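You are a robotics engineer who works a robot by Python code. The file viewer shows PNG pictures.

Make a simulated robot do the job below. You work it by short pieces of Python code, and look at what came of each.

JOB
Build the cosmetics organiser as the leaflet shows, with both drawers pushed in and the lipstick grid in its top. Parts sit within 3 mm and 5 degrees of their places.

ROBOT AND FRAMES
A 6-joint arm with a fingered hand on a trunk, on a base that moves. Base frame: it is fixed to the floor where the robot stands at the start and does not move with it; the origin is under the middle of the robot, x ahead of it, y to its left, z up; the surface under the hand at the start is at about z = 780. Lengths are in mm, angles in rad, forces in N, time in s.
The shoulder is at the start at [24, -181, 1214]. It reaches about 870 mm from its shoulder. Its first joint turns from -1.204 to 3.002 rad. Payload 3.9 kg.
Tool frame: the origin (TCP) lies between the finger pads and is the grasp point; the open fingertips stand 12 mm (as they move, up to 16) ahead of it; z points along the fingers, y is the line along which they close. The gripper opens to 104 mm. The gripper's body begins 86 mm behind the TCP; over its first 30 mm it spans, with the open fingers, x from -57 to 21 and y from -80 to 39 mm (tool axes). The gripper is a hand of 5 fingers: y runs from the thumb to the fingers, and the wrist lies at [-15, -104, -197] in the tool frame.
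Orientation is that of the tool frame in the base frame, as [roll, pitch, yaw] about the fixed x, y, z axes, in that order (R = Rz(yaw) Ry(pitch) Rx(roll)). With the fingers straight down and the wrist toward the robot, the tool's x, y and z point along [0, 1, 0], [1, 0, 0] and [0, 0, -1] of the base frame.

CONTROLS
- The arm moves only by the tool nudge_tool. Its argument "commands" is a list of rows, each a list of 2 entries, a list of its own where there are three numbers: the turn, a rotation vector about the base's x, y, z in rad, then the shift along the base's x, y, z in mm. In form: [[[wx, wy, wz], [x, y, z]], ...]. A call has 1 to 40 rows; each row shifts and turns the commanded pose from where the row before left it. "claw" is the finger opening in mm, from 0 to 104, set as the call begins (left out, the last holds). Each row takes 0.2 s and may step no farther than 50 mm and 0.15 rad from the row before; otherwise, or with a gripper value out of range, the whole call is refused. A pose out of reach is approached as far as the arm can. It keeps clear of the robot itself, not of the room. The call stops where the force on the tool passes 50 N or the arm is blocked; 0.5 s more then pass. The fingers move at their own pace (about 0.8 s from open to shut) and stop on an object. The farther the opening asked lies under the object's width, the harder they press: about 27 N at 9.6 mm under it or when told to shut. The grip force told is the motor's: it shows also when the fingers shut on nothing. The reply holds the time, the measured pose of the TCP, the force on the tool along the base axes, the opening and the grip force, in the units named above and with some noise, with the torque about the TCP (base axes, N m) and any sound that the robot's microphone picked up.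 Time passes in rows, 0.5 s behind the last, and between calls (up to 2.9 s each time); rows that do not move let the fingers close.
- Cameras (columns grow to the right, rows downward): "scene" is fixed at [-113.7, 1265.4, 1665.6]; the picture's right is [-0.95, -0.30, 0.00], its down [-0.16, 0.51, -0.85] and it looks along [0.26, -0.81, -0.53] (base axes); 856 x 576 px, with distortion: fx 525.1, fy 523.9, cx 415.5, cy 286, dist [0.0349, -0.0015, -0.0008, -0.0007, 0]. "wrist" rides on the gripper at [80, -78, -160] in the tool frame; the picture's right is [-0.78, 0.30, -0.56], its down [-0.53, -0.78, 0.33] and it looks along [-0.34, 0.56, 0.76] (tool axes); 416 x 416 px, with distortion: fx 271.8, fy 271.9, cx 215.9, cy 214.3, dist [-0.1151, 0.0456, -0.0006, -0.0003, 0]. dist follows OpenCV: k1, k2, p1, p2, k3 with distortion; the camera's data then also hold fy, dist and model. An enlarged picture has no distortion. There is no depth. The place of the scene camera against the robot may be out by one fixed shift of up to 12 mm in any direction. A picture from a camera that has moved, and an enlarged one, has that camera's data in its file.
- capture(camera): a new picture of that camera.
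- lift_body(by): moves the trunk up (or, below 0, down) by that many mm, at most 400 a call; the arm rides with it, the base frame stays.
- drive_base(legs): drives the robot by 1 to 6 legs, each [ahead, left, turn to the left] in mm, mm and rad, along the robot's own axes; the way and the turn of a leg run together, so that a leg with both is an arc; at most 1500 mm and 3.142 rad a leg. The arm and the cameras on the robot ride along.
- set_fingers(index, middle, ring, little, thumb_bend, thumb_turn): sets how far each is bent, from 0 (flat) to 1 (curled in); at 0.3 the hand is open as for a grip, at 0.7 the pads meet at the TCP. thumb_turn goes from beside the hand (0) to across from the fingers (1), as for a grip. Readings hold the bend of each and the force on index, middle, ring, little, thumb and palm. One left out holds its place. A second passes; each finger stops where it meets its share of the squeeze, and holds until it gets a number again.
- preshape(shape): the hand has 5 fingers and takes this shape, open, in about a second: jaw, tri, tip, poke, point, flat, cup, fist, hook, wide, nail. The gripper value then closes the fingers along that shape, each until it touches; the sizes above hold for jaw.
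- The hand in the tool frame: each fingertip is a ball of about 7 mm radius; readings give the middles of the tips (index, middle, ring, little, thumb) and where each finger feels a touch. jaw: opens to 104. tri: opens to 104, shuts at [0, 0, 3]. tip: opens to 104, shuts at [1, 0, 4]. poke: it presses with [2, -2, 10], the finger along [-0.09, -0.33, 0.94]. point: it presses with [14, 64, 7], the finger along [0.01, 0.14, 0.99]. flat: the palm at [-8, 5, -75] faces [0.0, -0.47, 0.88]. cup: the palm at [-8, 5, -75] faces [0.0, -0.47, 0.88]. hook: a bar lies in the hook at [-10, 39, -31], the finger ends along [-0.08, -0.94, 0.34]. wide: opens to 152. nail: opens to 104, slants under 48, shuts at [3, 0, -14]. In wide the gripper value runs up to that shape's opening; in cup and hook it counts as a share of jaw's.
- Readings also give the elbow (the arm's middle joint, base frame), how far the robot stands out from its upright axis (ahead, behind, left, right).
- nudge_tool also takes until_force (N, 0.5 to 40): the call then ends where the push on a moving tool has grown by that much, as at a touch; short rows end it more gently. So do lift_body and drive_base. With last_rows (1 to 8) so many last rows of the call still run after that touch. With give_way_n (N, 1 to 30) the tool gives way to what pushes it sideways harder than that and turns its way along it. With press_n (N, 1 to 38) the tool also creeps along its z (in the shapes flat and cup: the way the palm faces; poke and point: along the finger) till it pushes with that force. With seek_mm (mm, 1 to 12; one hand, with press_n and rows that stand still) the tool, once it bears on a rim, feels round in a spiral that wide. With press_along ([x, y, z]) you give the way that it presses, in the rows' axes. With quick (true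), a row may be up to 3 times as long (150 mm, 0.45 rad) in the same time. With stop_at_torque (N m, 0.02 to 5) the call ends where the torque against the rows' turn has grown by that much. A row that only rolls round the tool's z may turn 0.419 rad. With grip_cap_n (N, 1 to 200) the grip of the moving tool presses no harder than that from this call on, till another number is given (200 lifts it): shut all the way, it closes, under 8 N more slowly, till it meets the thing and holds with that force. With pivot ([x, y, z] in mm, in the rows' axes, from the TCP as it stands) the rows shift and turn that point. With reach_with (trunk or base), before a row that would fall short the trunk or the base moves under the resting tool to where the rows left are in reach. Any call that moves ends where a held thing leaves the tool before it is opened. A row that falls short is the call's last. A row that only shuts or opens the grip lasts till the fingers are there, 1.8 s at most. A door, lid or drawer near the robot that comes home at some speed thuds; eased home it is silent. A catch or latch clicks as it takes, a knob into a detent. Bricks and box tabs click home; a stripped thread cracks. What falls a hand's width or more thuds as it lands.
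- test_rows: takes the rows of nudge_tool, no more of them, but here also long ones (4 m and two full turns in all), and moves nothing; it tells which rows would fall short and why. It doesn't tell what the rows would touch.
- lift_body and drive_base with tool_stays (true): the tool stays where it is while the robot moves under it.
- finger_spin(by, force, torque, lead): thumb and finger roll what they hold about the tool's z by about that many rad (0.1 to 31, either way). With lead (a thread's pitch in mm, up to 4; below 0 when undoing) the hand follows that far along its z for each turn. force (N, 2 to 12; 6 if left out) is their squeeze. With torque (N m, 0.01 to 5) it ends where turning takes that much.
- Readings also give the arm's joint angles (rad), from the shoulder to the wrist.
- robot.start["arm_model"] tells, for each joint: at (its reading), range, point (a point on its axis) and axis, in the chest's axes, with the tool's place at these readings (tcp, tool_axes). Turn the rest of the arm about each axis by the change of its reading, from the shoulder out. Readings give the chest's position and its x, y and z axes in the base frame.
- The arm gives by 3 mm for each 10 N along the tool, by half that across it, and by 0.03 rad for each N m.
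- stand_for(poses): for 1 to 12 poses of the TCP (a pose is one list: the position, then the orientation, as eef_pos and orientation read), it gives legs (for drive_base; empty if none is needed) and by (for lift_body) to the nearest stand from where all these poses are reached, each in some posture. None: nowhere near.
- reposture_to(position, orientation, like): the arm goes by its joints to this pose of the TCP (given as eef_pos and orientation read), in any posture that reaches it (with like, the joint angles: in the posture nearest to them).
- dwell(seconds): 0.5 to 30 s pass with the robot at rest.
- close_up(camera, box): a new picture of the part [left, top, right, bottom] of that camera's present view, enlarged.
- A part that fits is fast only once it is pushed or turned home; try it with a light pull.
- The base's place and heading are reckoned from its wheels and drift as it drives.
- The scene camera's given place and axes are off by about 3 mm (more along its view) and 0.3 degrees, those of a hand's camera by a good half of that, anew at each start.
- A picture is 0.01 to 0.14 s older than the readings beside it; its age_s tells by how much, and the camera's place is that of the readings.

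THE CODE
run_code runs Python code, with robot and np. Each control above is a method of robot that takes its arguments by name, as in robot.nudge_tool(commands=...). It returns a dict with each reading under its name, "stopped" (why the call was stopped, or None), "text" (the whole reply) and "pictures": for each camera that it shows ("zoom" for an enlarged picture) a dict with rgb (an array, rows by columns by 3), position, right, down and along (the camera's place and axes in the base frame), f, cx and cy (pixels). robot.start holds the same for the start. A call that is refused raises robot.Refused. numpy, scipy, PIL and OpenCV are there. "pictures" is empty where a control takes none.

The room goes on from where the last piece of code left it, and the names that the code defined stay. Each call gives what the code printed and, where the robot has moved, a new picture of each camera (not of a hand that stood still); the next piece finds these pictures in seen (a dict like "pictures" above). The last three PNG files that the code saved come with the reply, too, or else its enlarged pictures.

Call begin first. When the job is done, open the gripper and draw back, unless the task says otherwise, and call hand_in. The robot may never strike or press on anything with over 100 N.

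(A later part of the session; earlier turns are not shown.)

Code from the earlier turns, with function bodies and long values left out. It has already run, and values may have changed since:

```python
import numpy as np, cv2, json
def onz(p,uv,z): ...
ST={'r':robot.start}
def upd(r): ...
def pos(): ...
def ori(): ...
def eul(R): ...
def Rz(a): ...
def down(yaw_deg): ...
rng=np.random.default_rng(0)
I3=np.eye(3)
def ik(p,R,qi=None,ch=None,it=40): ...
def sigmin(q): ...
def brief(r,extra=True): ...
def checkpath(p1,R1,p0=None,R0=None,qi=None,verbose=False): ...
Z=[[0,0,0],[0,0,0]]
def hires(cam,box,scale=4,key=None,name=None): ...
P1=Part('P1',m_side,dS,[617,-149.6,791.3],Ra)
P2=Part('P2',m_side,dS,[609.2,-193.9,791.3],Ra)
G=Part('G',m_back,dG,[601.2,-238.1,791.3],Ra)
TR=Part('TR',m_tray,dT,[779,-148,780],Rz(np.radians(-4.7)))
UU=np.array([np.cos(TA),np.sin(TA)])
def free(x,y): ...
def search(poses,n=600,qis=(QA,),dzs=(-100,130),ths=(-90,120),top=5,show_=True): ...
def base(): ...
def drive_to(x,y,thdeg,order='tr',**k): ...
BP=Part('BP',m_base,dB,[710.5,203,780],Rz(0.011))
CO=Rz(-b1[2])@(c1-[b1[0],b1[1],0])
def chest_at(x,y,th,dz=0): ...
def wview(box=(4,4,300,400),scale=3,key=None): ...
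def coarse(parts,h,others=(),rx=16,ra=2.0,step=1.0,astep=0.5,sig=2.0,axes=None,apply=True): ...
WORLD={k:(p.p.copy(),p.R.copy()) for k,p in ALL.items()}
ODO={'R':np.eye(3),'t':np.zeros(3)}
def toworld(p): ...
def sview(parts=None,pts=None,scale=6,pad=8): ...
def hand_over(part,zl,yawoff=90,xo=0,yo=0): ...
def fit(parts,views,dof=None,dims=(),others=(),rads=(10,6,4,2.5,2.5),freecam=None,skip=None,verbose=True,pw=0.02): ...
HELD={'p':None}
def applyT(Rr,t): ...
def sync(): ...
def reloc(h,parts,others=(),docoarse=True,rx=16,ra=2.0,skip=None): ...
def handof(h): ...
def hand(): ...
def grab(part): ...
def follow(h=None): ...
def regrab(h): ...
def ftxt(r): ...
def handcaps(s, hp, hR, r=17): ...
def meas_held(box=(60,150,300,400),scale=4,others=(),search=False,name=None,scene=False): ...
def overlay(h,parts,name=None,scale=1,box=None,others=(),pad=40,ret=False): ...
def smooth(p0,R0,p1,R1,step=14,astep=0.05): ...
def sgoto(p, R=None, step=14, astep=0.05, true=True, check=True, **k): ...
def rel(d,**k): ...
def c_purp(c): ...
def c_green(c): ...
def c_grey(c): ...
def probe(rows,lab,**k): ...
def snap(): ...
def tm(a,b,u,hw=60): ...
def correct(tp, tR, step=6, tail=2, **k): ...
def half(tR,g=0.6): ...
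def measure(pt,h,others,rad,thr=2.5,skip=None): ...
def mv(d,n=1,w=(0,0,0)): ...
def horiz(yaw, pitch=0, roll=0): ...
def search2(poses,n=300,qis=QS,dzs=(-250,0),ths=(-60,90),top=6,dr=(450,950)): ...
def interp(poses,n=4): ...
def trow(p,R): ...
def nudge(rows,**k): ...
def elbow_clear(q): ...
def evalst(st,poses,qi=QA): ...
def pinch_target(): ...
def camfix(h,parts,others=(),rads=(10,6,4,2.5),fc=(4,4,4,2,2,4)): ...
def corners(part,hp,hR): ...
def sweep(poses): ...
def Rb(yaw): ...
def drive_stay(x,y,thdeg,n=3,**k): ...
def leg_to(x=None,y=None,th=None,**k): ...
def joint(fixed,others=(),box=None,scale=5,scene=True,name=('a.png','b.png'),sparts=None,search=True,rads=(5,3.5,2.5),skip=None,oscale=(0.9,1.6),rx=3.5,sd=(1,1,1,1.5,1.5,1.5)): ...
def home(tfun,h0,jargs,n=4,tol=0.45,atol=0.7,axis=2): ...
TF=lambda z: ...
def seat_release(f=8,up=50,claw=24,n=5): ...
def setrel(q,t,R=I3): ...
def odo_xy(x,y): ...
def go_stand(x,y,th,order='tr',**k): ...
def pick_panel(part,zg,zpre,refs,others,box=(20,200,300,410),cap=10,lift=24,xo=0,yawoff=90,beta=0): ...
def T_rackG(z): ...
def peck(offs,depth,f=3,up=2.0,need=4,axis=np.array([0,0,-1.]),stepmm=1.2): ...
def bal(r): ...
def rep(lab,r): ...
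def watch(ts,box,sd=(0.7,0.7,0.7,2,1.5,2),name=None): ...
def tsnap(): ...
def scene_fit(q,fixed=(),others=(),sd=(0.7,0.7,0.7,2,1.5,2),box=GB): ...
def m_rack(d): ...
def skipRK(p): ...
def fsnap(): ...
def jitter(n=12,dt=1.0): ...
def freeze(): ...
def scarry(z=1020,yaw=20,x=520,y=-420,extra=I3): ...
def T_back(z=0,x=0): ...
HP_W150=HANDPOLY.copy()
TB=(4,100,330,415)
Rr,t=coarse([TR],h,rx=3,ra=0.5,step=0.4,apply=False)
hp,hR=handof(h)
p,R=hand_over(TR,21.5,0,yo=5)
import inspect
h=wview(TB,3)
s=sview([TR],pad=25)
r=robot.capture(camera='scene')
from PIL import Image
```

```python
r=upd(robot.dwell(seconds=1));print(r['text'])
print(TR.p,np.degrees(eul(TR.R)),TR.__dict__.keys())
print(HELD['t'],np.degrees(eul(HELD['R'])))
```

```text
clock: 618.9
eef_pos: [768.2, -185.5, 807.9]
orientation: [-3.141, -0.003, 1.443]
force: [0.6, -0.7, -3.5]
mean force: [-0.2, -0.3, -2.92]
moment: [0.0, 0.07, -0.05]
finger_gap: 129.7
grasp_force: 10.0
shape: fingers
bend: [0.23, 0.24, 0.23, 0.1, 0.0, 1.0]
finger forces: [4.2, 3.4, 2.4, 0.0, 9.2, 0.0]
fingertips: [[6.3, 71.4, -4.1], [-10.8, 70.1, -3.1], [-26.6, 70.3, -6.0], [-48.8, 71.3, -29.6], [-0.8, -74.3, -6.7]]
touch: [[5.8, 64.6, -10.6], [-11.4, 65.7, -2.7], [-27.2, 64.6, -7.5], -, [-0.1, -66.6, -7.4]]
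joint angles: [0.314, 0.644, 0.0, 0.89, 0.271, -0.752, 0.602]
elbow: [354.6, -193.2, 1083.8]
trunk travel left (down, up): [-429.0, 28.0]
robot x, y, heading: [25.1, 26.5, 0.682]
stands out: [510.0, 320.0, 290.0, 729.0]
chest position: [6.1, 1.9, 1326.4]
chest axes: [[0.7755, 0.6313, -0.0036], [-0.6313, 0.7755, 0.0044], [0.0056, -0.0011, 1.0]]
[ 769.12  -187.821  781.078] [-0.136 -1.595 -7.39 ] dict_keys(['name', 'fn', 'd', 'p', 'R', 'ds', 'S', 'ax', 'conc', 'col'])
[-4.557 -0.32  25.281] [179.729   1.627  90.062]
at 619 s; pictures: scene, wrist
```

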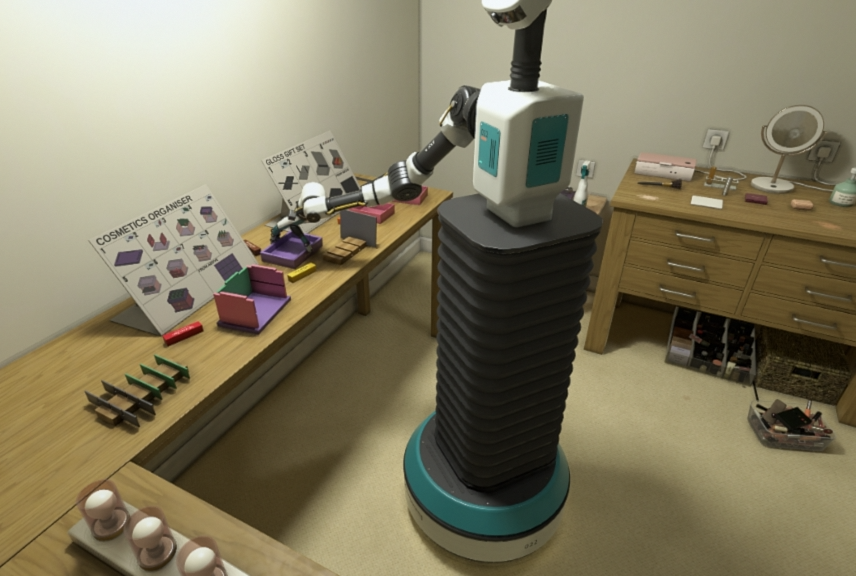

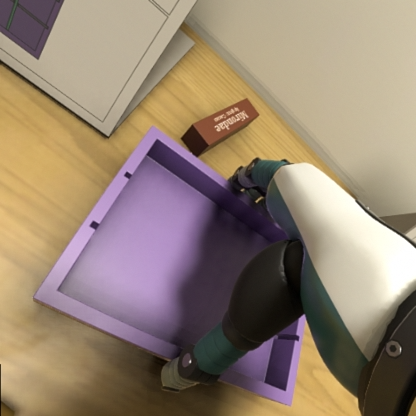

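```python
vs=meas_held(box=TB,scale=3,scene=True)
r=nudge(mv([0,0,4],4)+[Z]*3);rep('lift',r);print(r['text'].split('\n')[4],r['touch'])
vs=meas_held(box=TB,scale=3,scene=True);print(TR.p,np.degrees(eul(TR.R)))
r=upd(robot.dwell(seconds=4));rep('dw',r);print(r['mean force'],r['touch'])
vs=meas_held(box=TB,scale=3,scene=True,name='a.png');print(TR.p,np.degrees(eul(TR.R)))
overlay(vs[1],[TR],'b.png',1.5)
```

```text
inl 0.89 in hand [-4.56 -0.19 25.38] change [0.   0.13 0.1 ] [ 0.06 -0.12  0.12]
lift ff [2.3, 2.0, 0.9, 0.1, 5.3] y [68.6, 67.9, 68.2, 71.3, -72.1] z [-4.4, -2.3] -6.5 bal -32.7 gap 126.9 [0.25, 0.25, 0.24, 0.1, 0.0, 1.0]
mean force: [0.94, 0.1, -0.01] [[6.3, 62.5, -9.7], [-11.4, 63.2, -2.0], [-27.5, 62.0, -4.9], None, [-1.2, -69.4, -0.9]]
inl 0.75 in hand [-4.9   0.62 27.6 ] change [-0.34  0.81  2.22] [-1.34 -0.06 -0.52]
[ 769.557 -188.927  785.159] [-0.303 -2.451 -6.976]
dw ff [2.2, 2.0, 0.9, 0.0, 5.3] y [68.6, 67.9, 68.2, 71.3, -72.1] z [-4.4, -2.3] -6.5 bal -28.6 gap 126.9 [0.25, 0.25, 0.24, 0.1, 0.0, 1.0]
[1.42, 0.03, 2.38] [[6.9, 62.7, -10.2], [-11.1, 62.5, -2.1], [-27.1, 62.2, -4.8], None, [-1.1, -69.7, -1.0]]
inl 0.85 in hand [-4.85 -0.59 29.32] change [ 0.05 -1.21  1.72] [-1.01  0.04  0.1 ]
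[ 768.038 -188.732  783.265] [-0.259 -3.33  -7.08 ]
at 625 s; pictures: scene, wrist, a.png, b.png
```

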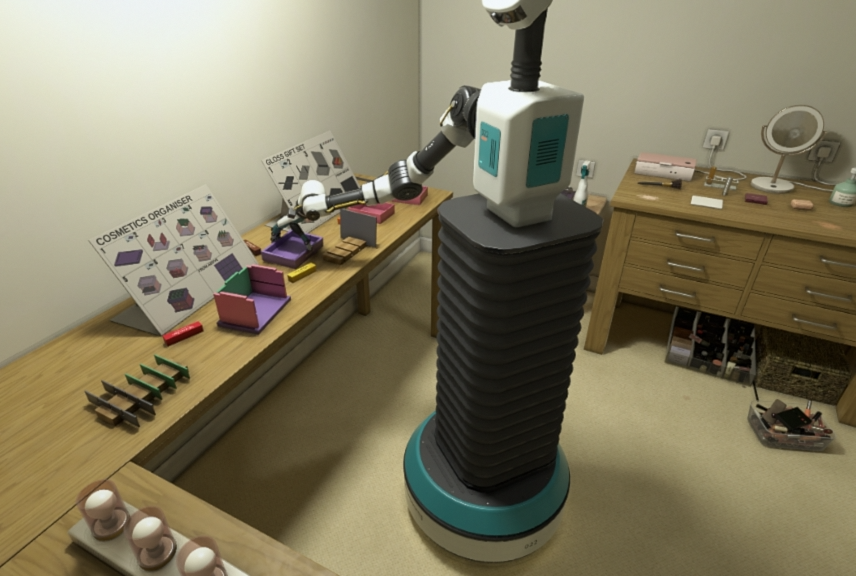

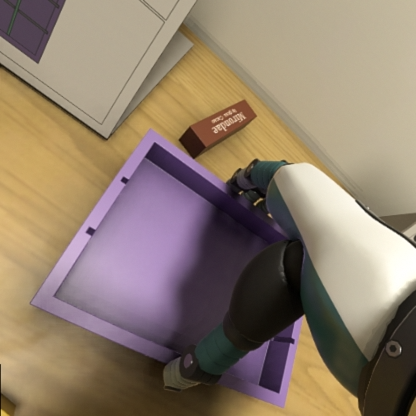

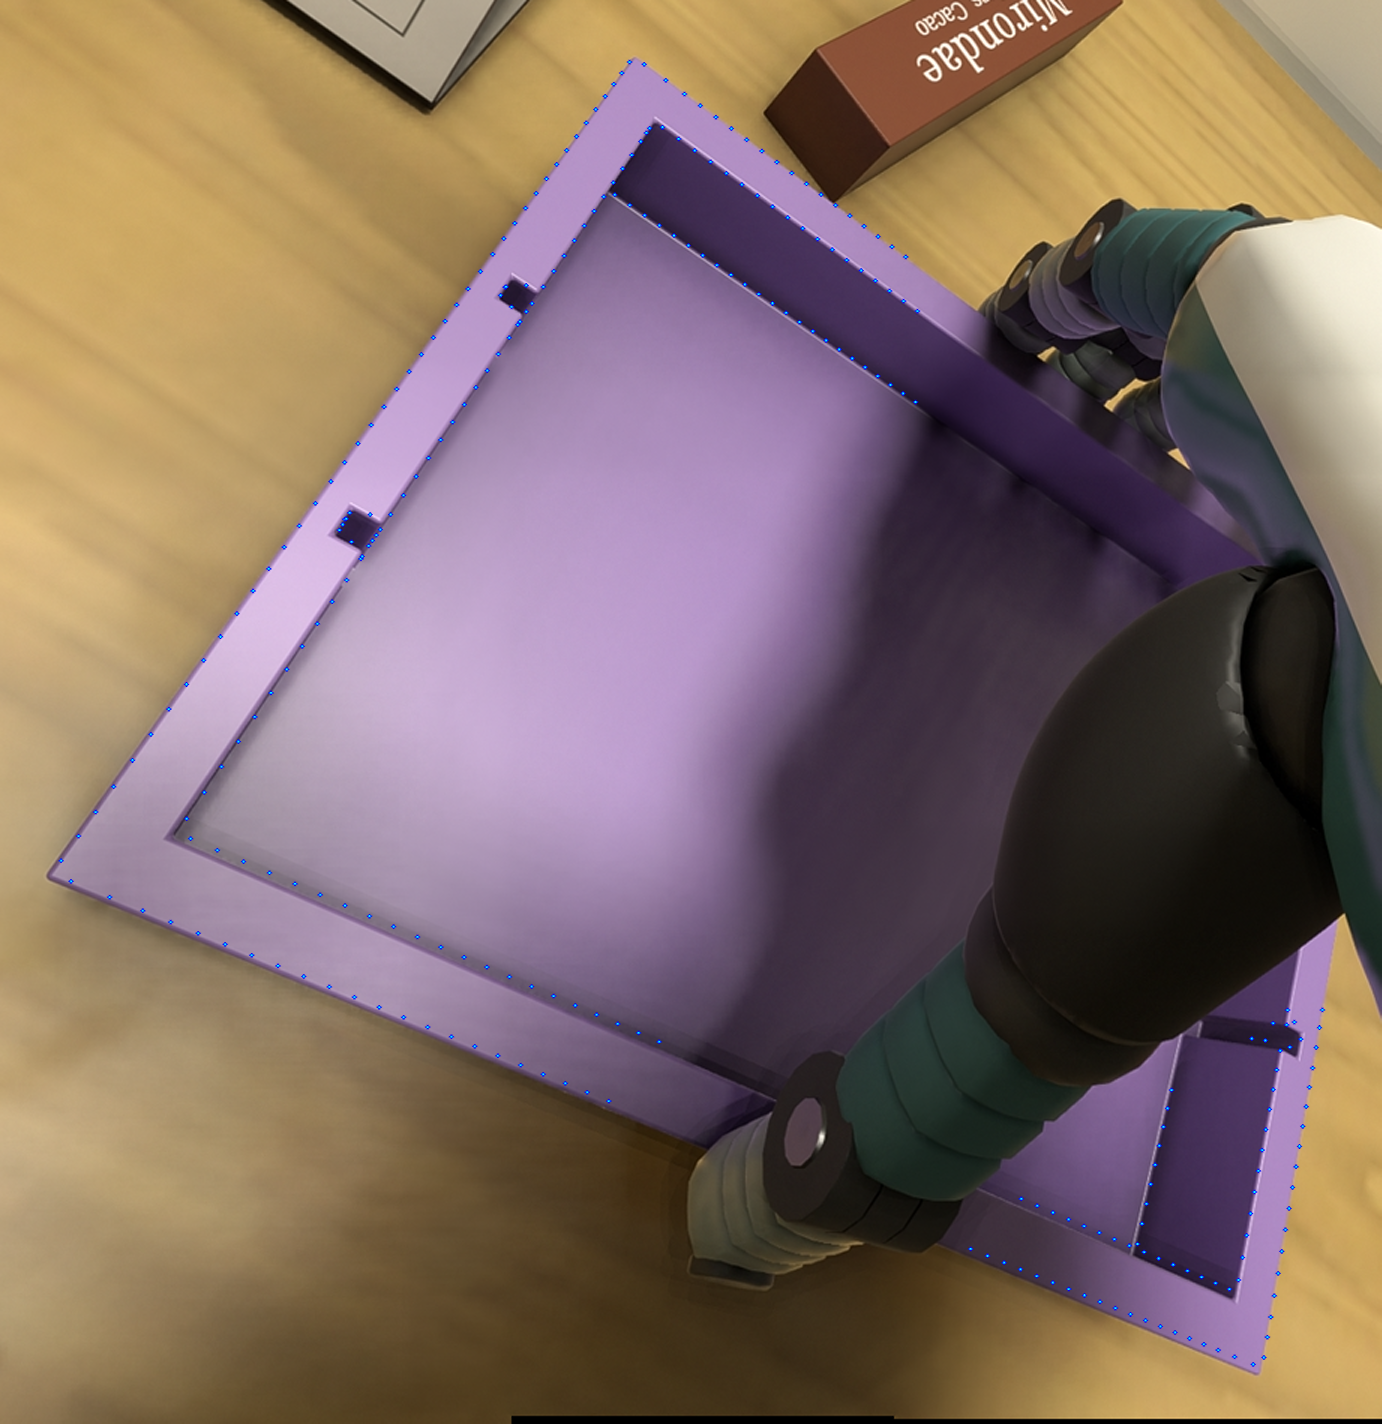

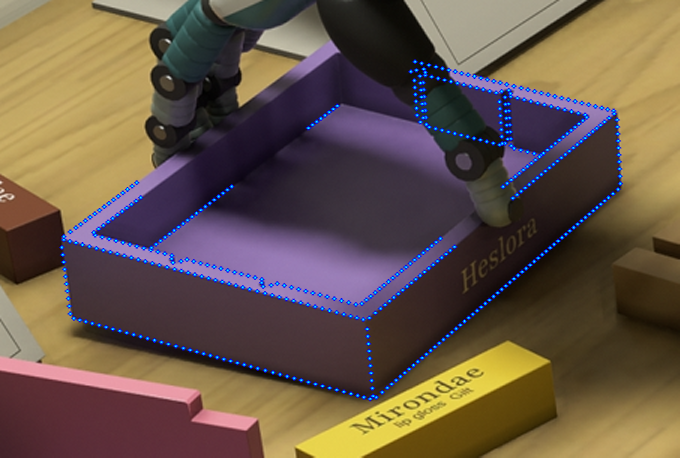

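```python
hp,hR=hand();ax=hR[:,0]
# rotate about the thumb so the finger side sinks
piv=hR@np.array([0,-69,-1.]);arm=hR@np.array([0,133,0.])
sgn=1 if np.cross(ax,arm)[2]<0 else -1
r=nudge(mv([0,0,0],6,ax*sgn*np.radians(3.0))+[Z,Z],pivot=[float(a) for a in piv]);rep('tip',r);print(r['mean force'])
r=nudge([Z]*4,claw=150);rep('open',r);HELD['p']=None
r=nudge(smooth(np.zeros(3),I3,[0,0,45],I3,8)+[Z]*4);print(r['mean force'],pos())
HANDPOLY=HP_W150
h=wview(TB,3);s=sview([TR],pad=12);hp,hR=handof(h);handcaps(s,hp,hR)
TR.p[2]=780;TR.R=Rz(eul(TR.R)[2])
vs=fit([TR],[h,s],dof={'TR':'xyc'},freecam=[None,(2,0.2)],rads=(8,5,3,2.5));print(TR.p,np.degrees(eul(TR.R)));overlay(h,[TR],'a.png',1)
s=hires('scene',[255,195,335,270],6);Image.fromarray(s['rgb']).save('b.png')
print(r['fingertips'],r['bend'])
```

```text
tip ff [2.3, 2.0, 0.8, 0.1, 5.7] y [68.1, 68.4, 68.9, 71.3, -72.1] z [-4.5, -1.1] -6.5 bal -29.4 gap 126.3 [0.25, 0.25, 0.25, 0.1, 0.0, 1.0]
[1.87, -0.23, 3.26]
open ff [0.0, 0.0, 0.0, 0.0, 0.0] y [81.6, 82.9, 82.1, 77.0, -83.6] z [-13.1, -12.4] -14.0 bal 0.0 gap 150.0 [0.15, 0.17, 0.14, 0.0, 0.0, 1.0]
[-0.26, -0.04, -0.01] [ 767.9 -184.6  855.8]
fit n 625 med 0.37 inl 0.80
   TR [ 768.11 -189.03  780.  ] rpy [ 0.    0.   -7.19] sd [0.07 0.04 0.07]
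   cam 1 [ 3.39  1.23  0.46  0.04 -0.06  0.05]
[ 768.105 -189.026  780.   ] [ 0.     0.    -7.189]
[[5.3, 81.6, -13.1], [-10.7, 82.9, -12.4], [-26.8, 82.1, -16.5], [-46.4, 77.0, -36.4], [0.0, -83.6, -14.0]] [0.15, 0.17, 0.14, 0.0, 0.0, 1.0]
at 632 s; pictures: scene, wrist, a.png, b.png
```

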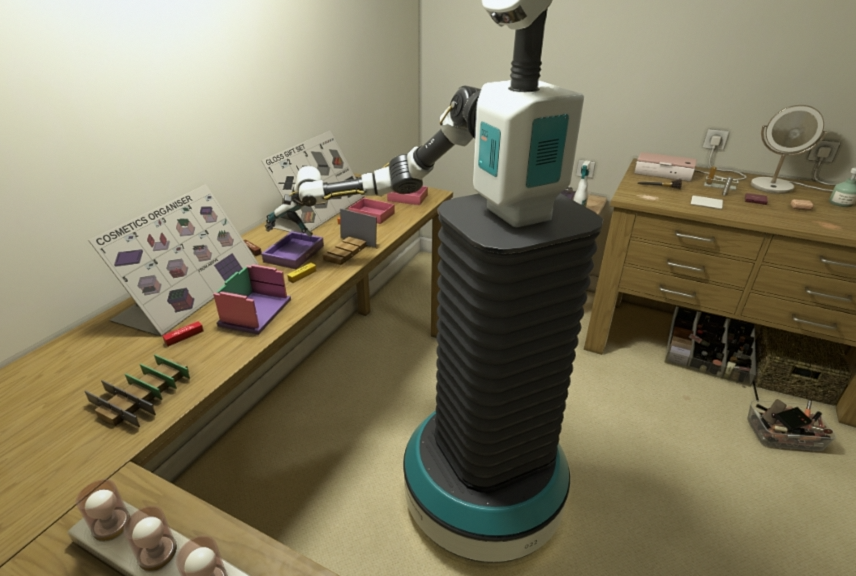

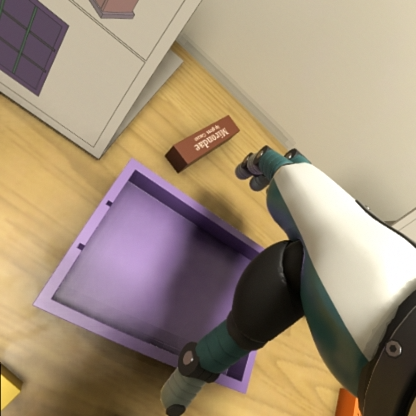

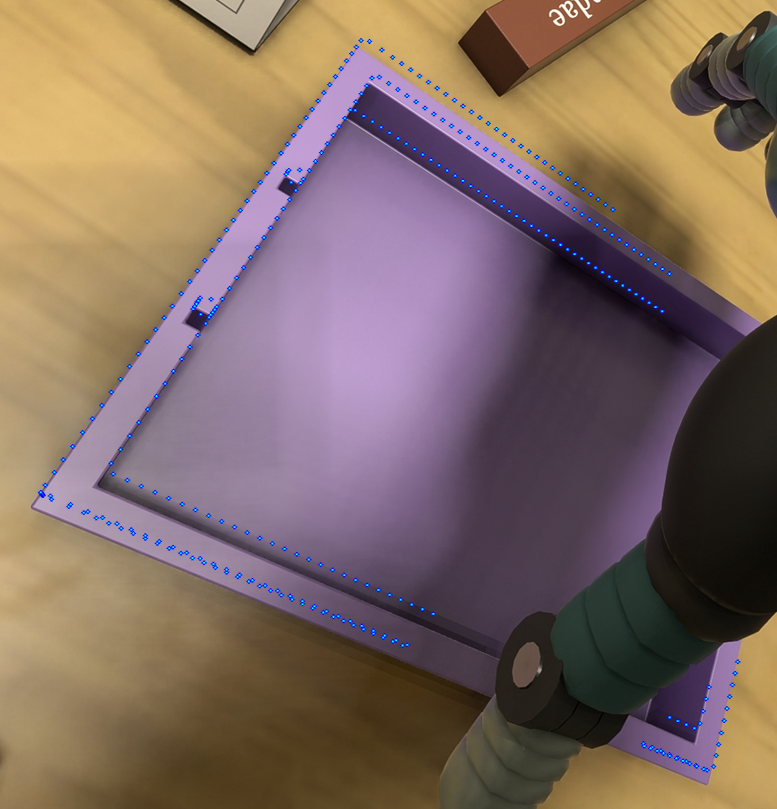

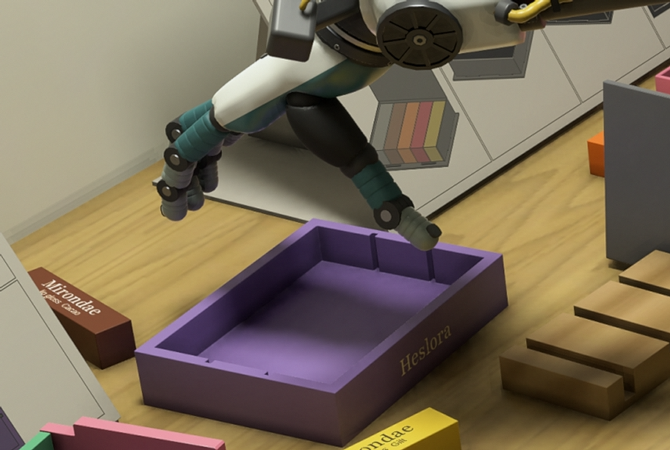

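```python
h=wview(TB,3)
TR.p=TR.p+TR.R@[-4,0,0]
vs=fit([TR],[h],dof={'TR':'xyc'},freecam=[None],rads=(10,8,5,3,2.5));print(TR.p,np.degrees(eul(TR.R)));overlay(h,[TR],'a.png',1)
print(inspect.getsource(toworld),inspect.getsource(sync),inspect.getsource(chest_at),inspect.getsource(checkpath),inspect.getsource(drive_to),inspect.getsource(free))
print(ODO, BP.p, np.degrees(eul(BP.R)))
```

```text
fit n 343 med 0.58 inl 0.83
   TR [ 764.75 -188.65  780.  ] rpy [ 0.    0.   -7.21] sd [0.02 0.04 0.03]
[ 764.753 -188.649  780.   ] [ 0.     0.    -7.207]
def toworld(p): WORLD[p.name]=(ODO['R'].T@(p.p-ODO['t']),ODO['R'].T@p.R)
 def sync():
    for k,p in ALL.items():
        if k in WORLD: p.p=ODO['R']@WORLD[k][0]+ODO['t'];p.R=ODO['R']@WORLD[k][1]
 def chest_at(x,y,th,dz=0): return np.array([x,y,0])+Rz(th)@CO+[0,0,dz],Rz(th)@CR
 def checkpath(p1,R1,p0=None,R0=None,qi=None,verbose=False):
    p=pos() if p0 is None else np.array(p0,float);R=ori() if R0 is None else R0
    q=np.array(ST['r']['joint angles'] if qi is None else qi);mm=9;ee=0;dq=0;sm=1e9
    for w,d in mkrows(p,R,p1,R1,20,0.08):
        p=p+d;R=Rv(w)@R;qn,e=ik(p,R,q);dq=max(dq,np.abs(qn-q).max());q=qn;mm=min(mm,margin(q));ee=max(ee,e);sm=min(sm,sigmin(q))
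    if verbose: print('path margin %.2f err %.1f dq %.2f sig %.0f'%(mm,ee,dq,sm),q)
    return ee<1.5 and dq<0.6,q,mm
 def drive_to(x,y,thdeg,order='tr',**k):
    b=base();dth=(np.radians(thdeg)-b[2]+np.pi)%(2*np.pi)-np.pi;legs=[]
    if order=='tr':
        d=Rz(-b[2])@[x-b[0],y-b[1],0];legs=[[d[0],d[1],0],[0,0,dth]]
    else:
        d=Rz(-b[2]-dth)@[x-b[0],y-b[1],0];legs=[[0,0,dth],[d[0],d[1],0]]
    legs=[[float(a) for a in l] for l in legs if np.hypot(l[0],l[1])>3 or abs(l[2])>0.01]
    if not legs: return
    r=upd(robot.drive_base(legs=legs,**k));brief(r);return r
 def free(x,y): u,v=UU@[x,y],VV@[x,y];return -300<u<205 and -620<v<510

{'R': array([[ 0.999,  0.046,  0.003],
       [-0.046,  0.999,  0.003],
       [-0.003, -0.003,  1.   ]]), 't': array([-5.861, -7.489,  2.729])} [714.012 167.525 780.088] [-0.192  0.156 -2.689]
at 632 s; pictures: a.png
```

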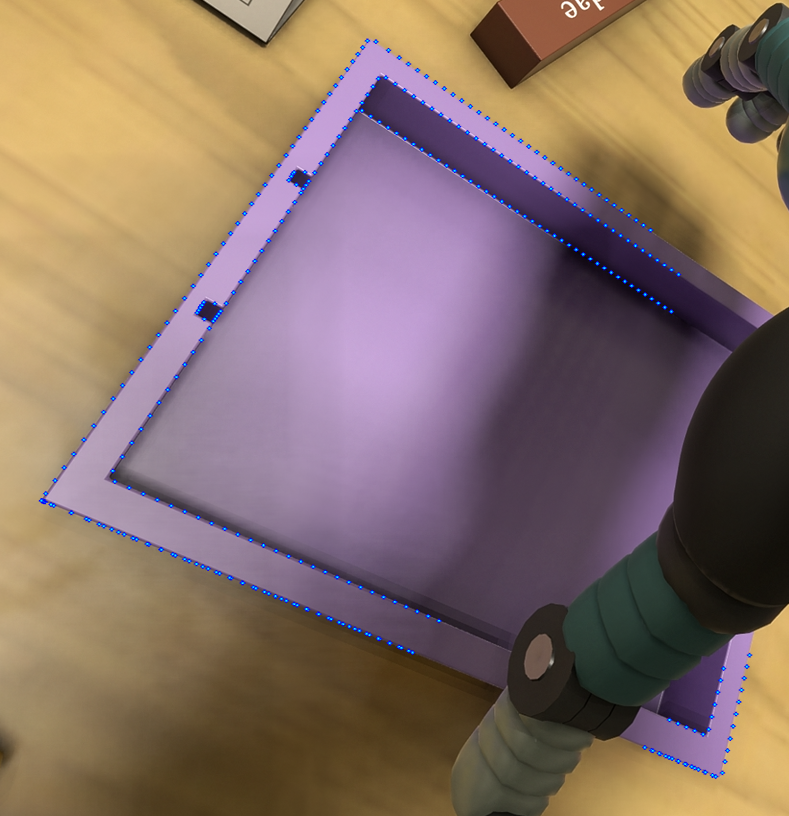

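```python
toworld(TR);tw=WORLD['TR'];print(tw[0],np.degrees(eul(tw[1])))
ty=np.degrees(eul(tw[1])[2])
def lin(pa,ya,pb,yb,n): return [(np.array(pa)+(np.array(pb)-np.array(pa))*k/n,down(ya+(yb-ya)*k/n)) for k in range(n+1)]
pk=np.array([tw[0][0],tw[0][1],795.]);pl=np.array([709,206,900.])
poses=[(pk,down(ty+90))]+lin(pk+[0,0,130],ty+90,pl+[0,0,25],90,4)+[(pl,down(90))]
o=search(poses,n=500,dzs=(-100,135),ths=(-30,130),top=8)
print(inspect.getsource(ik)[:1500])
```

```text
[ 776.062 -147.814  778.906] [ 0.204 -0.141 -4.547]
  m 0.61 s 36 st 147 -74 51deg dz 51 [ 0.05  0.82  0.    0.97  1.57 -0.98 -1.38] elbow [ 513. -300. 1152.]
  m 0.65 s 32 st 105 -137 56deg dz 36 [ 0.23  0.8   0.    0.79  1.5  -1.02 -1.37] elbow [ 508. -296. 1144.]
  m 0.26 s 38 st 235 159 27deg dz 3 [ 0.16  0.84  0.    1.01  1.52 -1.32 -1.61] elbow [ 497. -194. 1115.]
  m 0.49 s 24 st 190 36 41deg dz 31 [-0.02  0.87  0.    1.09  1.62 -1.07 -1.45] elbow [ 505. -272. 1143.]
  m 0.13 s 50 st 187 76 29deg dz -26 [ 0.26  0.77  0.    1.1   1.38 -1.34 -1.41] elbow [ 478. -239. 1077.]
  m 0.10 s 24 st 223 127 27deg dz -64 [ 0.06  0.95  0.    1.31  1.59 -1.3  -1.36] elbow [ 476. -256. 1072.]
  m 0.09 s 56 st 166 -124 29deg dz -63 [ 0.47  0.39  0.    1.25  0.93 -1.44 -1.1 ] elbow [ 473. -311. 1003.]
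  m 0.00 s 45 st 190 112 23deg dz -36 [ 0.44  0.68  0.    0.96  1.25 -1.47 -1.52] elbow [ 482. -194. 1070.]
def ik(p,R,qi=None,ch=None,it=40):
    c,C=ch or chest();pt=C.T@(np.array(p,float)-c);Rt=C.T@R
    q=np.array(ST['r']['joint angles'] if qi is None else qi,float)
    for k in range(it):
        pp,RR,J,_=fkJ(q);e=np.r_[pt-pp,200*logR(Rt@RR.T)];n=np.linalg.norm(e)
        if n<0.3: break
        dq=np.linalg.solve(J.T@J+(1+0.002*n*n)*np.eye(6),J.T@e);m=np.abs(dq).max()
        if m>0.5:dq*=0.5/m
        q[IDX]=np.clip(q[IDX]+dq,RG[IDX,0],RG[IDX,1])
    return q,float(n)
at 632 s; pictures: none, as the robot has not moved
```

```python
def refine(poses,st0,qi,n=500,sd=(40,50,0.12,30),dzmax=130,lim=200):
    def sc(st):
        if not free(st[0],st[1]) or UU@[st[0],st[1]]>lim or st[3]>dzmax: return -1,None
        mm,Q,sm=evalst(st,poses,qi)
        return (min(mm,sm/120),(mm,sm,Q)) if mm>0 else (-1,None)
    best=np.array(st0,float);bs,bi=sc(best)
    for i in range(n):
        c=best+rng.normal(size=4)*np.array(sd)*(1-0.8*i/n);s_,i_=sc(c)
        if s_>bs: best,bs,bi=c,s_,i_
    print('st',best[:2].round(),round(np.degrees(best[2]),1),'dz',round(best[3]),'m %.2f s %.0f'%bi[:2]);
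    for q in bi[2]: print('   ',q.round(2),round(sigmin(q)))
    return best
st=refine(poses,(147,-74,np.radians(51),51),np.array([0.05,0.82,0,0.97,1.57,-0.98,-1.38]),n=300)
print(ST['r']['trunk travel left (down, up)'],CO)
```

```text
st [165. -84.] 45.4 dz 44 m 0.45 s 54
    [ 0.13  0.71  0.    1.07  1.37 -1.05 -1.28] 54
    [-0.12  1.06  0.    1.56  1.55 -0.98 -0.89] 55
    [ 0.07  0.77  0.    1.62  1.2  -1.19 -0.75] 76
    [ 0.25  0.49  0.    1.58  0.92 -1.35 -0.73] 94
    [ 0.41  0.24  0.    1.45  0.68 -1.4  -0.77] 101
    [ 0.58  0.05  0.    1.22  0.5  -1.34 -0.8 ] 92
    [ 0.58  0.05  0.    1.14  0.51 -1.27 -0.84] 85
[-429.0, 28.0] [ -24.457   -8.029 1325.3  ]
at 632 s; pictures: none, as the robot has not moved
```

```python
st=refine(poses,(165,-84,np.radians(45),0),np.array([0.13,0.71,0,1.07,1.37,-1.05,-1.28]),n=300,sd=(40,50,0.12,0),dzmax=1,lim=190)
print(base(),pos())
```

```text
st [ 135. -156.] 48.9 dz 0 m 0.46 s 56
    [ 0.2   0.71  0.    1.15  1.27 -1.09 -1.1 ] 59
    [ 0.05  1.01  0.    1.56  1.43 -1.11 -0.75] 56
    [ 0.27  0.71  0.    1.56  1.1  -1.31 -0.67] 77
    [ 0.45  0.44  0.    1.46  0.84 -1.42 -0.69] 91
    [ 0.62  0.22  0.    1.26  0.63 -1.41 -0.74] 89
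    [ 0.83  0.06  0.    0.93  0.48 -1.28 -0.78] 64
    [ 0.83  0.05  0.    0.84  0.5  -1.21 -0.82] 56
[25.1   26.5    0.682] [ 767.9 -184.6  855.8]
at 632 s; pictures: none, as the robot has not moved
```

```python
r=rel(np.array([-30,20,110.]))
r=nudge([Z]*2,claw=118)
scarry(z=1000,yaw=36,x=427,y=-478);print(pos(),ST['r']['joint angles'])
go_stand(135,-156,49,'tr')
sync();print(TR.p,pos(),ST['r']['fingertips'])
```

```text
[659.5 -75.2 999.5] [0.014, 1.229, 0.0, 1.684, 1.576, -1.065, -0.602]
t 645.1 pos [ 764.  -196.9  999.4] ori [179.9   0.2 171.8] F [0.1, -0.6, -1.1] M [0.0, -0.04, 0.0] gap 116.8 gf 0.1 stop None
   q [0.012, 1.229, 0.0, 1.684, 1.576, -1.065, -0.602] base [126.0, -177.7, 0.805] ff [0.1, 0.1, 0.1, 0.0, 0.1, 0.1] chest [104.5, -199.4, 1325.6]
[ 764.753 -188.649  780.   ] [ 764.  -196.9  999.4] [[5.6, 66.3, -2.3], [-10.8, 65.6, -0.4], [-26.7, 66.5, -3.9], [-43.8, 63.8, -24.8], [0.3, -65.7, -2.4]]
at 645 s; pictures: scene, wrist
```

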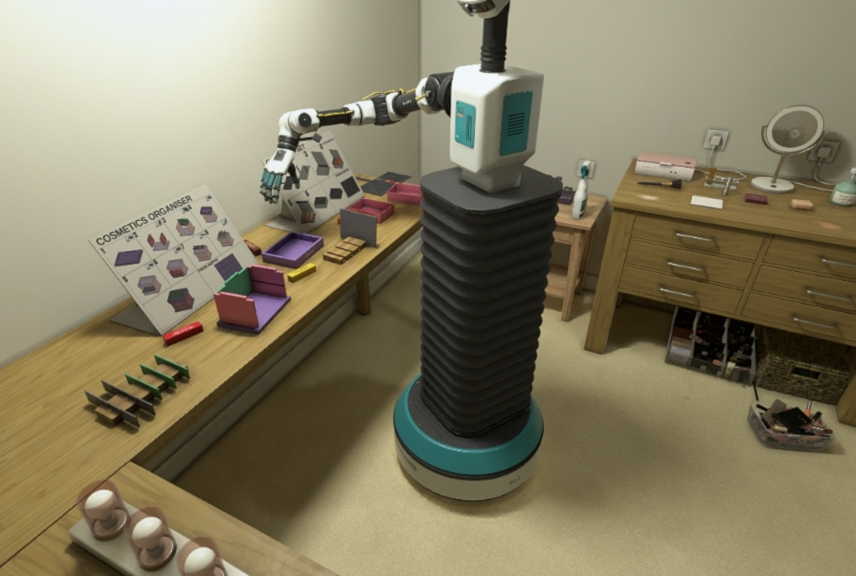

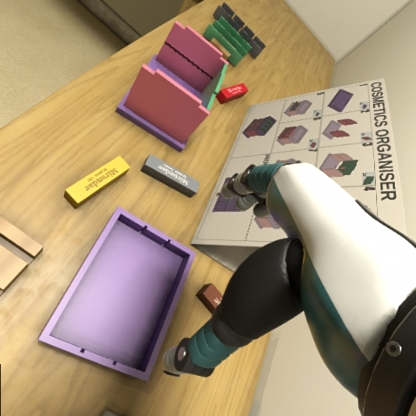

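```python
h=wview((4,4,300,400),3)
reloc(h,[TR,BP,P1,P2,G]);overlay(h,[TR,BP,P1,P2,G],'a.png',1)
p,R=hand_over(TR,75,90);sgoto(p,R,step=14);upd(robot.dwell(seconds=0.5))
h=wview((4,4,330,412),3);reloc(h,[TR],rx=5,ra=1);overlay(h,[TR],'b.png',1)
print(pos(),ST['r']['joint angles'])
```

```text
coarse 3.19 1.41 -0.5 [ 2. -4.  0.]
fit n 1443 med 0.53 inl 0.76
   cam 0 [-0.96  0.02 -1.57  0.16 -1.17 -2.42]
reloc: moved [ 0.5 -4.1  0.4] TR [ 765.3 -192.7  780.4] [ 0.19 -0.08 -7.57]
coarse 3.26 1.28 0.0 [-1. -1. -0.]
fit n 304 med 0.42 inl 0.83
   cam 0 [-0.81  0.63 -0.76 -0.89 -2.1  -3.94]
reloc: moved [-1.  -1.1 -0.8] TR [ 764.3 -193.8  779.5] [ 0.24 -0.02 -7.34]
[ 764.9 -194.3  855.5] [0.133, 0.827, 0.0, 1.363, 1.309, -1.121, -0.904]
at 649 s; pictures: scene, wrist, a.png, b.png
```

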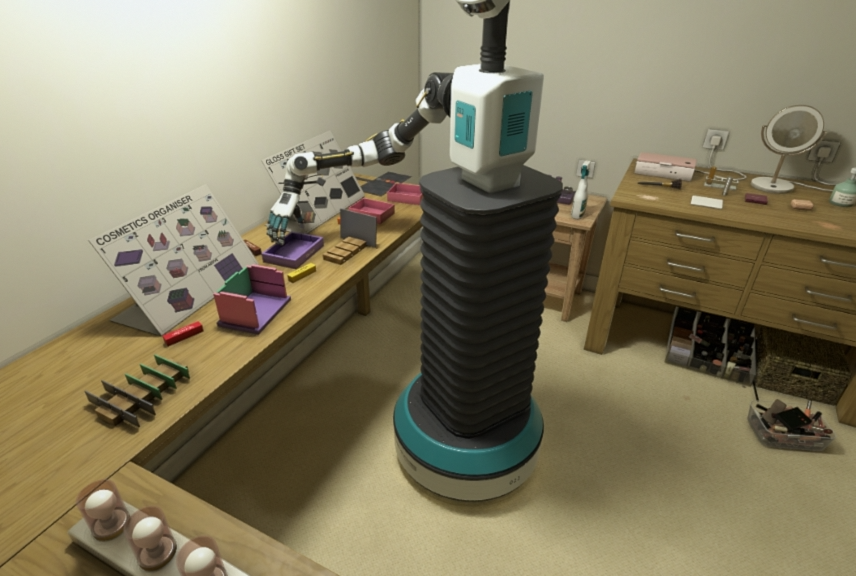

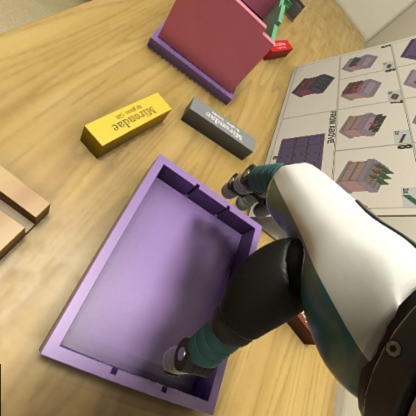

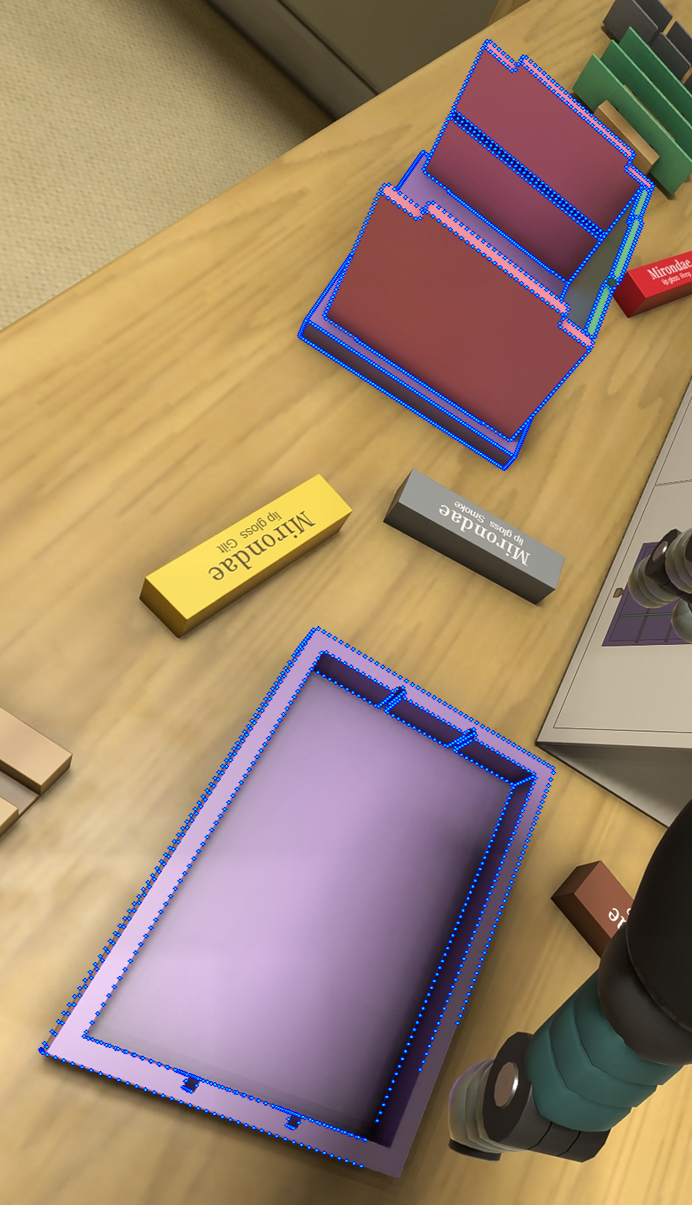

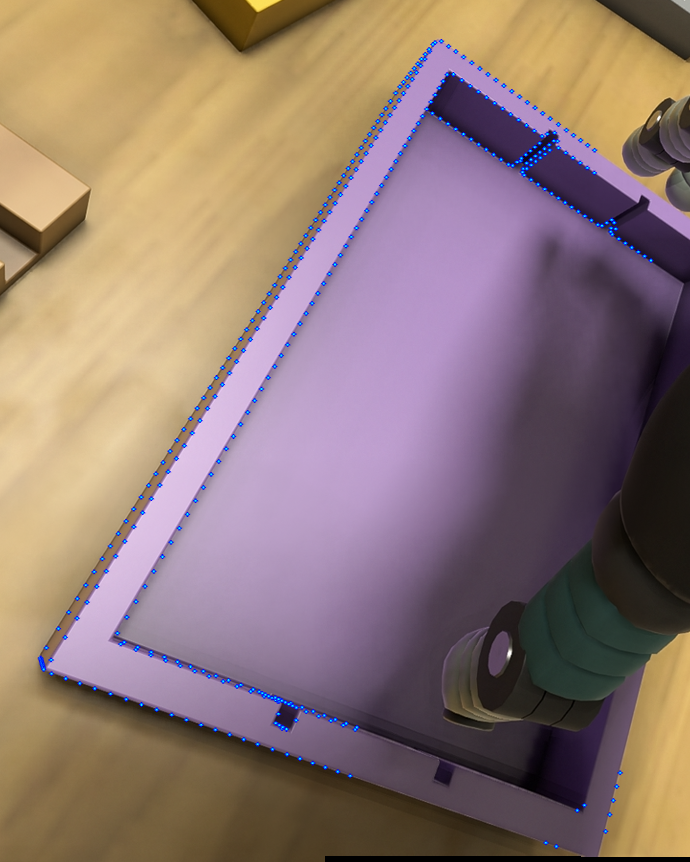

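```python
r=nudge([Z]*3,claw=126);print(r['fingertips'])
p,R=hand_over(TR,30,90,xo=-4.5);sgoto(p,R,step=8);upd(robot.dwell(seconds=0.5))
h=wview((4,4,330,412),3);reloc(h,[TR],rx=4,ra=1);overlay(h,[TR],'b.png',1)
hp,hR=handof(h);p,R=hand_over(TR,16.5,90,xo=-4.5)
r=nudge(smooth(hp,hR,p,R,4)+[Z],until_force=3);brief(r,False);rep('in',r)
for c in (134,142,152):
    r=nudge([Z]*4,claw=c);rep('claw %d'%c,r);print('   ',r['touch'],r['mean force'])
```

```text
[[6.0, 70.4, -3.5], [-11.4, 70.6, -3.2], [-26.9, 70.3, -7.3], [-42.6, 67.4, -26.8], [-0.1, -70.8, -4.3]]
coarse 3.34 1.11 0.0 [1. 1. 0.]
fit n 245 med 0.31 inl 0.90
   cam 0 [-0.33 -0.16 -0.19  0.24 -1.03  2.6 ]
reloc: moved [ 1.3  0.9 -0.6] TR [ 765.6 -192.9  779. ] [ 0.18 -0.08 -7.49]
t 653.8 pos [ 759.9 -193.9  795.7] ori [179.9   0.4 172.9] F [0.3, -2.3, 0.3] M [0.05, -0.02, 0.02] gap 125.7 gf 0.0 stop None
in ff [0.0, 1.2, 0.0, 0.1, 0.0] y [70.4, 69.6, 70.3, 67.4, -70.8] z [-3.5, -1.3] -4.3 bal -17.6 gap 125.7 [0.24, 0.24, 0.23, 0.16, 0.0, 1.0]
claw 134 ff [0.0, 1.8, 0.1, 0.0, 0.1] y [71.1, 72.7, 74.1, 70.1, -70.7] z [-5.8, -5.6] -5.1 bal -22.0 gap 133.9 [0.24, 0.22, 0.2, 0.12, 0.01, 1.0]
    [None, [-11.3, 86.4, -18.9], None, None, None] [0.02, -0.39, 0.37]
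claw 142 ff [0.0, 3.2, 0.8, 0.0, 3.2] y [74.1, 73.9, 78.6, 73.9, -70.9] z [-7.8, -7.5] -6.0 bal -55.9 gap 142.0 [0.21, 0.22, 0.17, 0.04, 0.0, 1.0]
    [None, [-10.8, 84.8, -17.6], [-25.1, 85.2, -15.6], None, [3.9, -80.1, -5.6]] [0.39, 0.0, 0.48]
claw 152 ff [10.2, 20.1, 8.8, 0.0, 39.6] y [79.0, 77.0, 80.8, 75.3, -68.8] z [-12.4, -10.0] -5.0 bal -341.4 gap 148.2 [0.17, 0.2, 0.15, 0.01, 0.14, 1.0]
    [[7.3, 85.3, -13.8], [-10.0, 87.7, -19.7], [-24.7, 87.1, -18.0], None, [1.9, -77.5, -4.8]] [0.17, -0.55, -0.64]
at 659 s; pictures: scene, wrist, b.png
```

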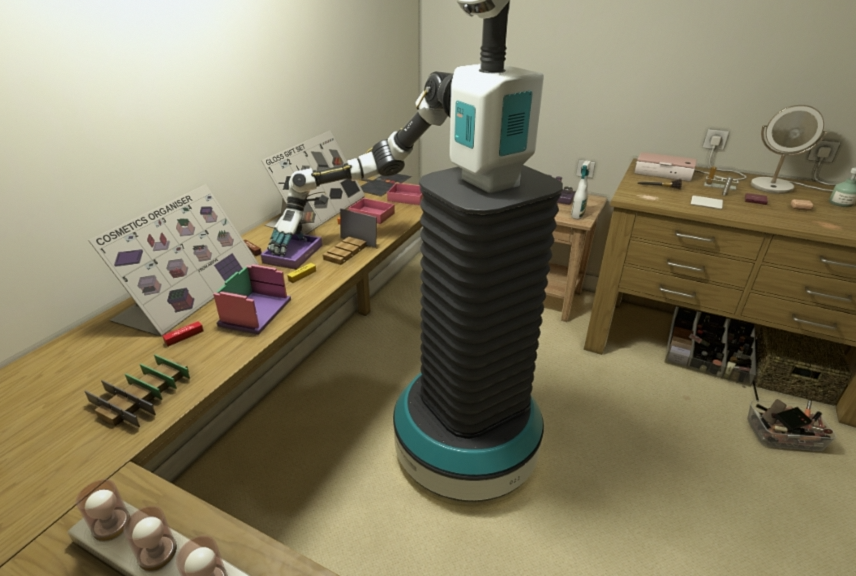

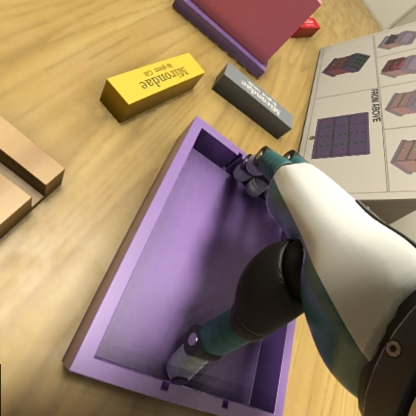

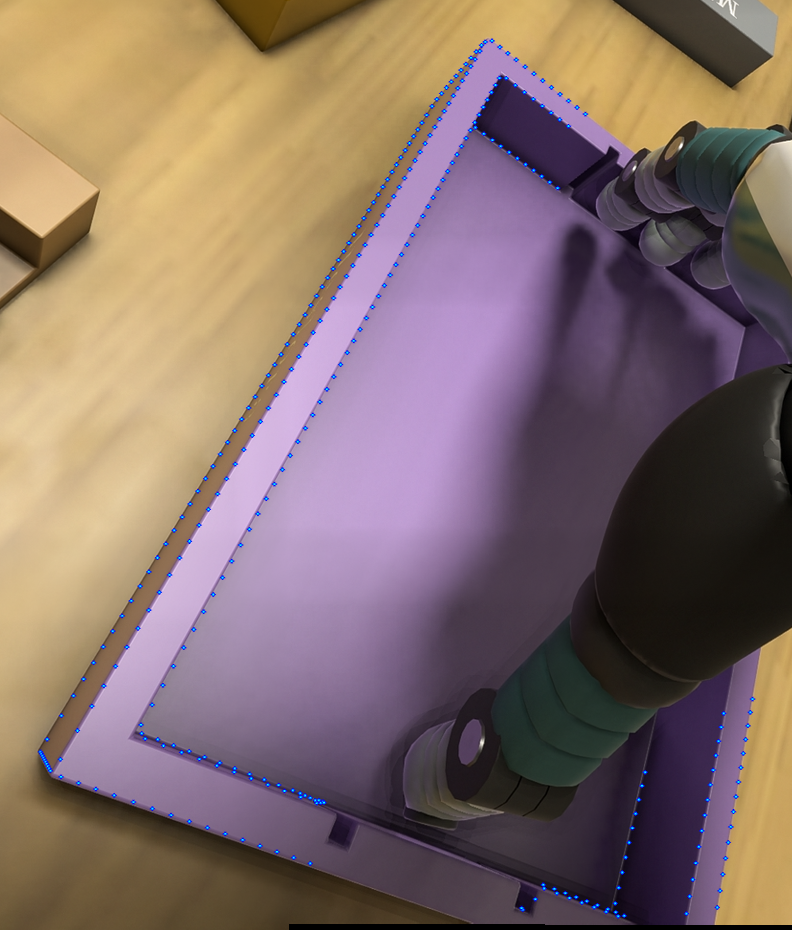

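```python
r=nudge([Z]*4,claw=147);rep('claw 147',r);print('   ',r['touch'],r['mean force'])
r=upd(robot.dwell(seconds=1));rep('dw',r)
h=wview((4,4,330,412),3);hp,hR=handof(h)
TR.p=TR.p+TR.R@[0,4,0]
vs=fit([TR],[h],dof={'TR':'xyc'},freecam=[None],rads=(10,8,5,3,2.5));grab(TR);regrab(h)
r=nudge(mv([0,0,6],6)+[Z]*3);rep('lift',r);print(r['mean force'],r['touch'])
TB=(4,60,330,412)
vs=meas_held(box=TB,scale=3,scene=True,name='a.png');print(TR.p,np.degrees(eul(TR.R)));overlay(vs[1],[TR],'b.png',1.5)
```

```text
claw 147 ff [5.3, 19.1, 7.1, 0.0, 32.1] y [79.8, 76.6, 80.2, 75.0, -68.6] z [-11.2, -9.5] -5.6 bal -370.4 gap 145.7 [0.17, 0.2, 0.16, 0.03, 0.18, 1.0]
    [[5.5, 85.0, -11.1], [-10.2, 86.0, -18.1], [-24.1, 85.6, -17.3], None, [5.2, -78.3, -5.2]] [0.67, 0.37, -0.09]
dw ff [8.6, 20.8, 7.1, 0.0, 37.0] y [79.7, 77.8, 79.8, 75.0, -68.4] z [-12.3, -8.7] -5.2 bal -411.1 gap 145.8 [0.17, 0.19, 0.15, 0.03, 0.19, 1.0]
fit n 255 med 0.59 inl 0.66
   TR [ 767.13 -187.98  779.  ] rpy [ 0.18 -0.08 -5.9 ] sd [0.02 0.03 0.04]
in hand [-4.6   4.94 16.93] change [0. 0. 0.] [-0.  0. -0.]
lift ff [4.7, 20.6, 7.3, 0.1, 32.9] y [80.8, 79.7, 82.0, 75.0, -67.9] z [-13.3, -10.2] -3.9 bal -465.2 gap 147.8 [0.16, 0.18, 0.14, 0.03, 0.19, 1.0]
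[0.04, 0.02, -3.85] [[8.3, 87.0, -11.6], [-8.2, 87.5, -13.0], [-26.5, 88.0, -14.7], None, [5.6, -76.8, -3.0]]
inl 0.89 in hand [-2.41  4.81 18.47] change [ 2.19 -0.14  1.55] [ 1.49  0.78 -0.83]
[ 764.635 -188.907  782.003] [-1.023  0.609 -5.169]
at 664 s; pictures: scene, wrist, a.png, b.png
```

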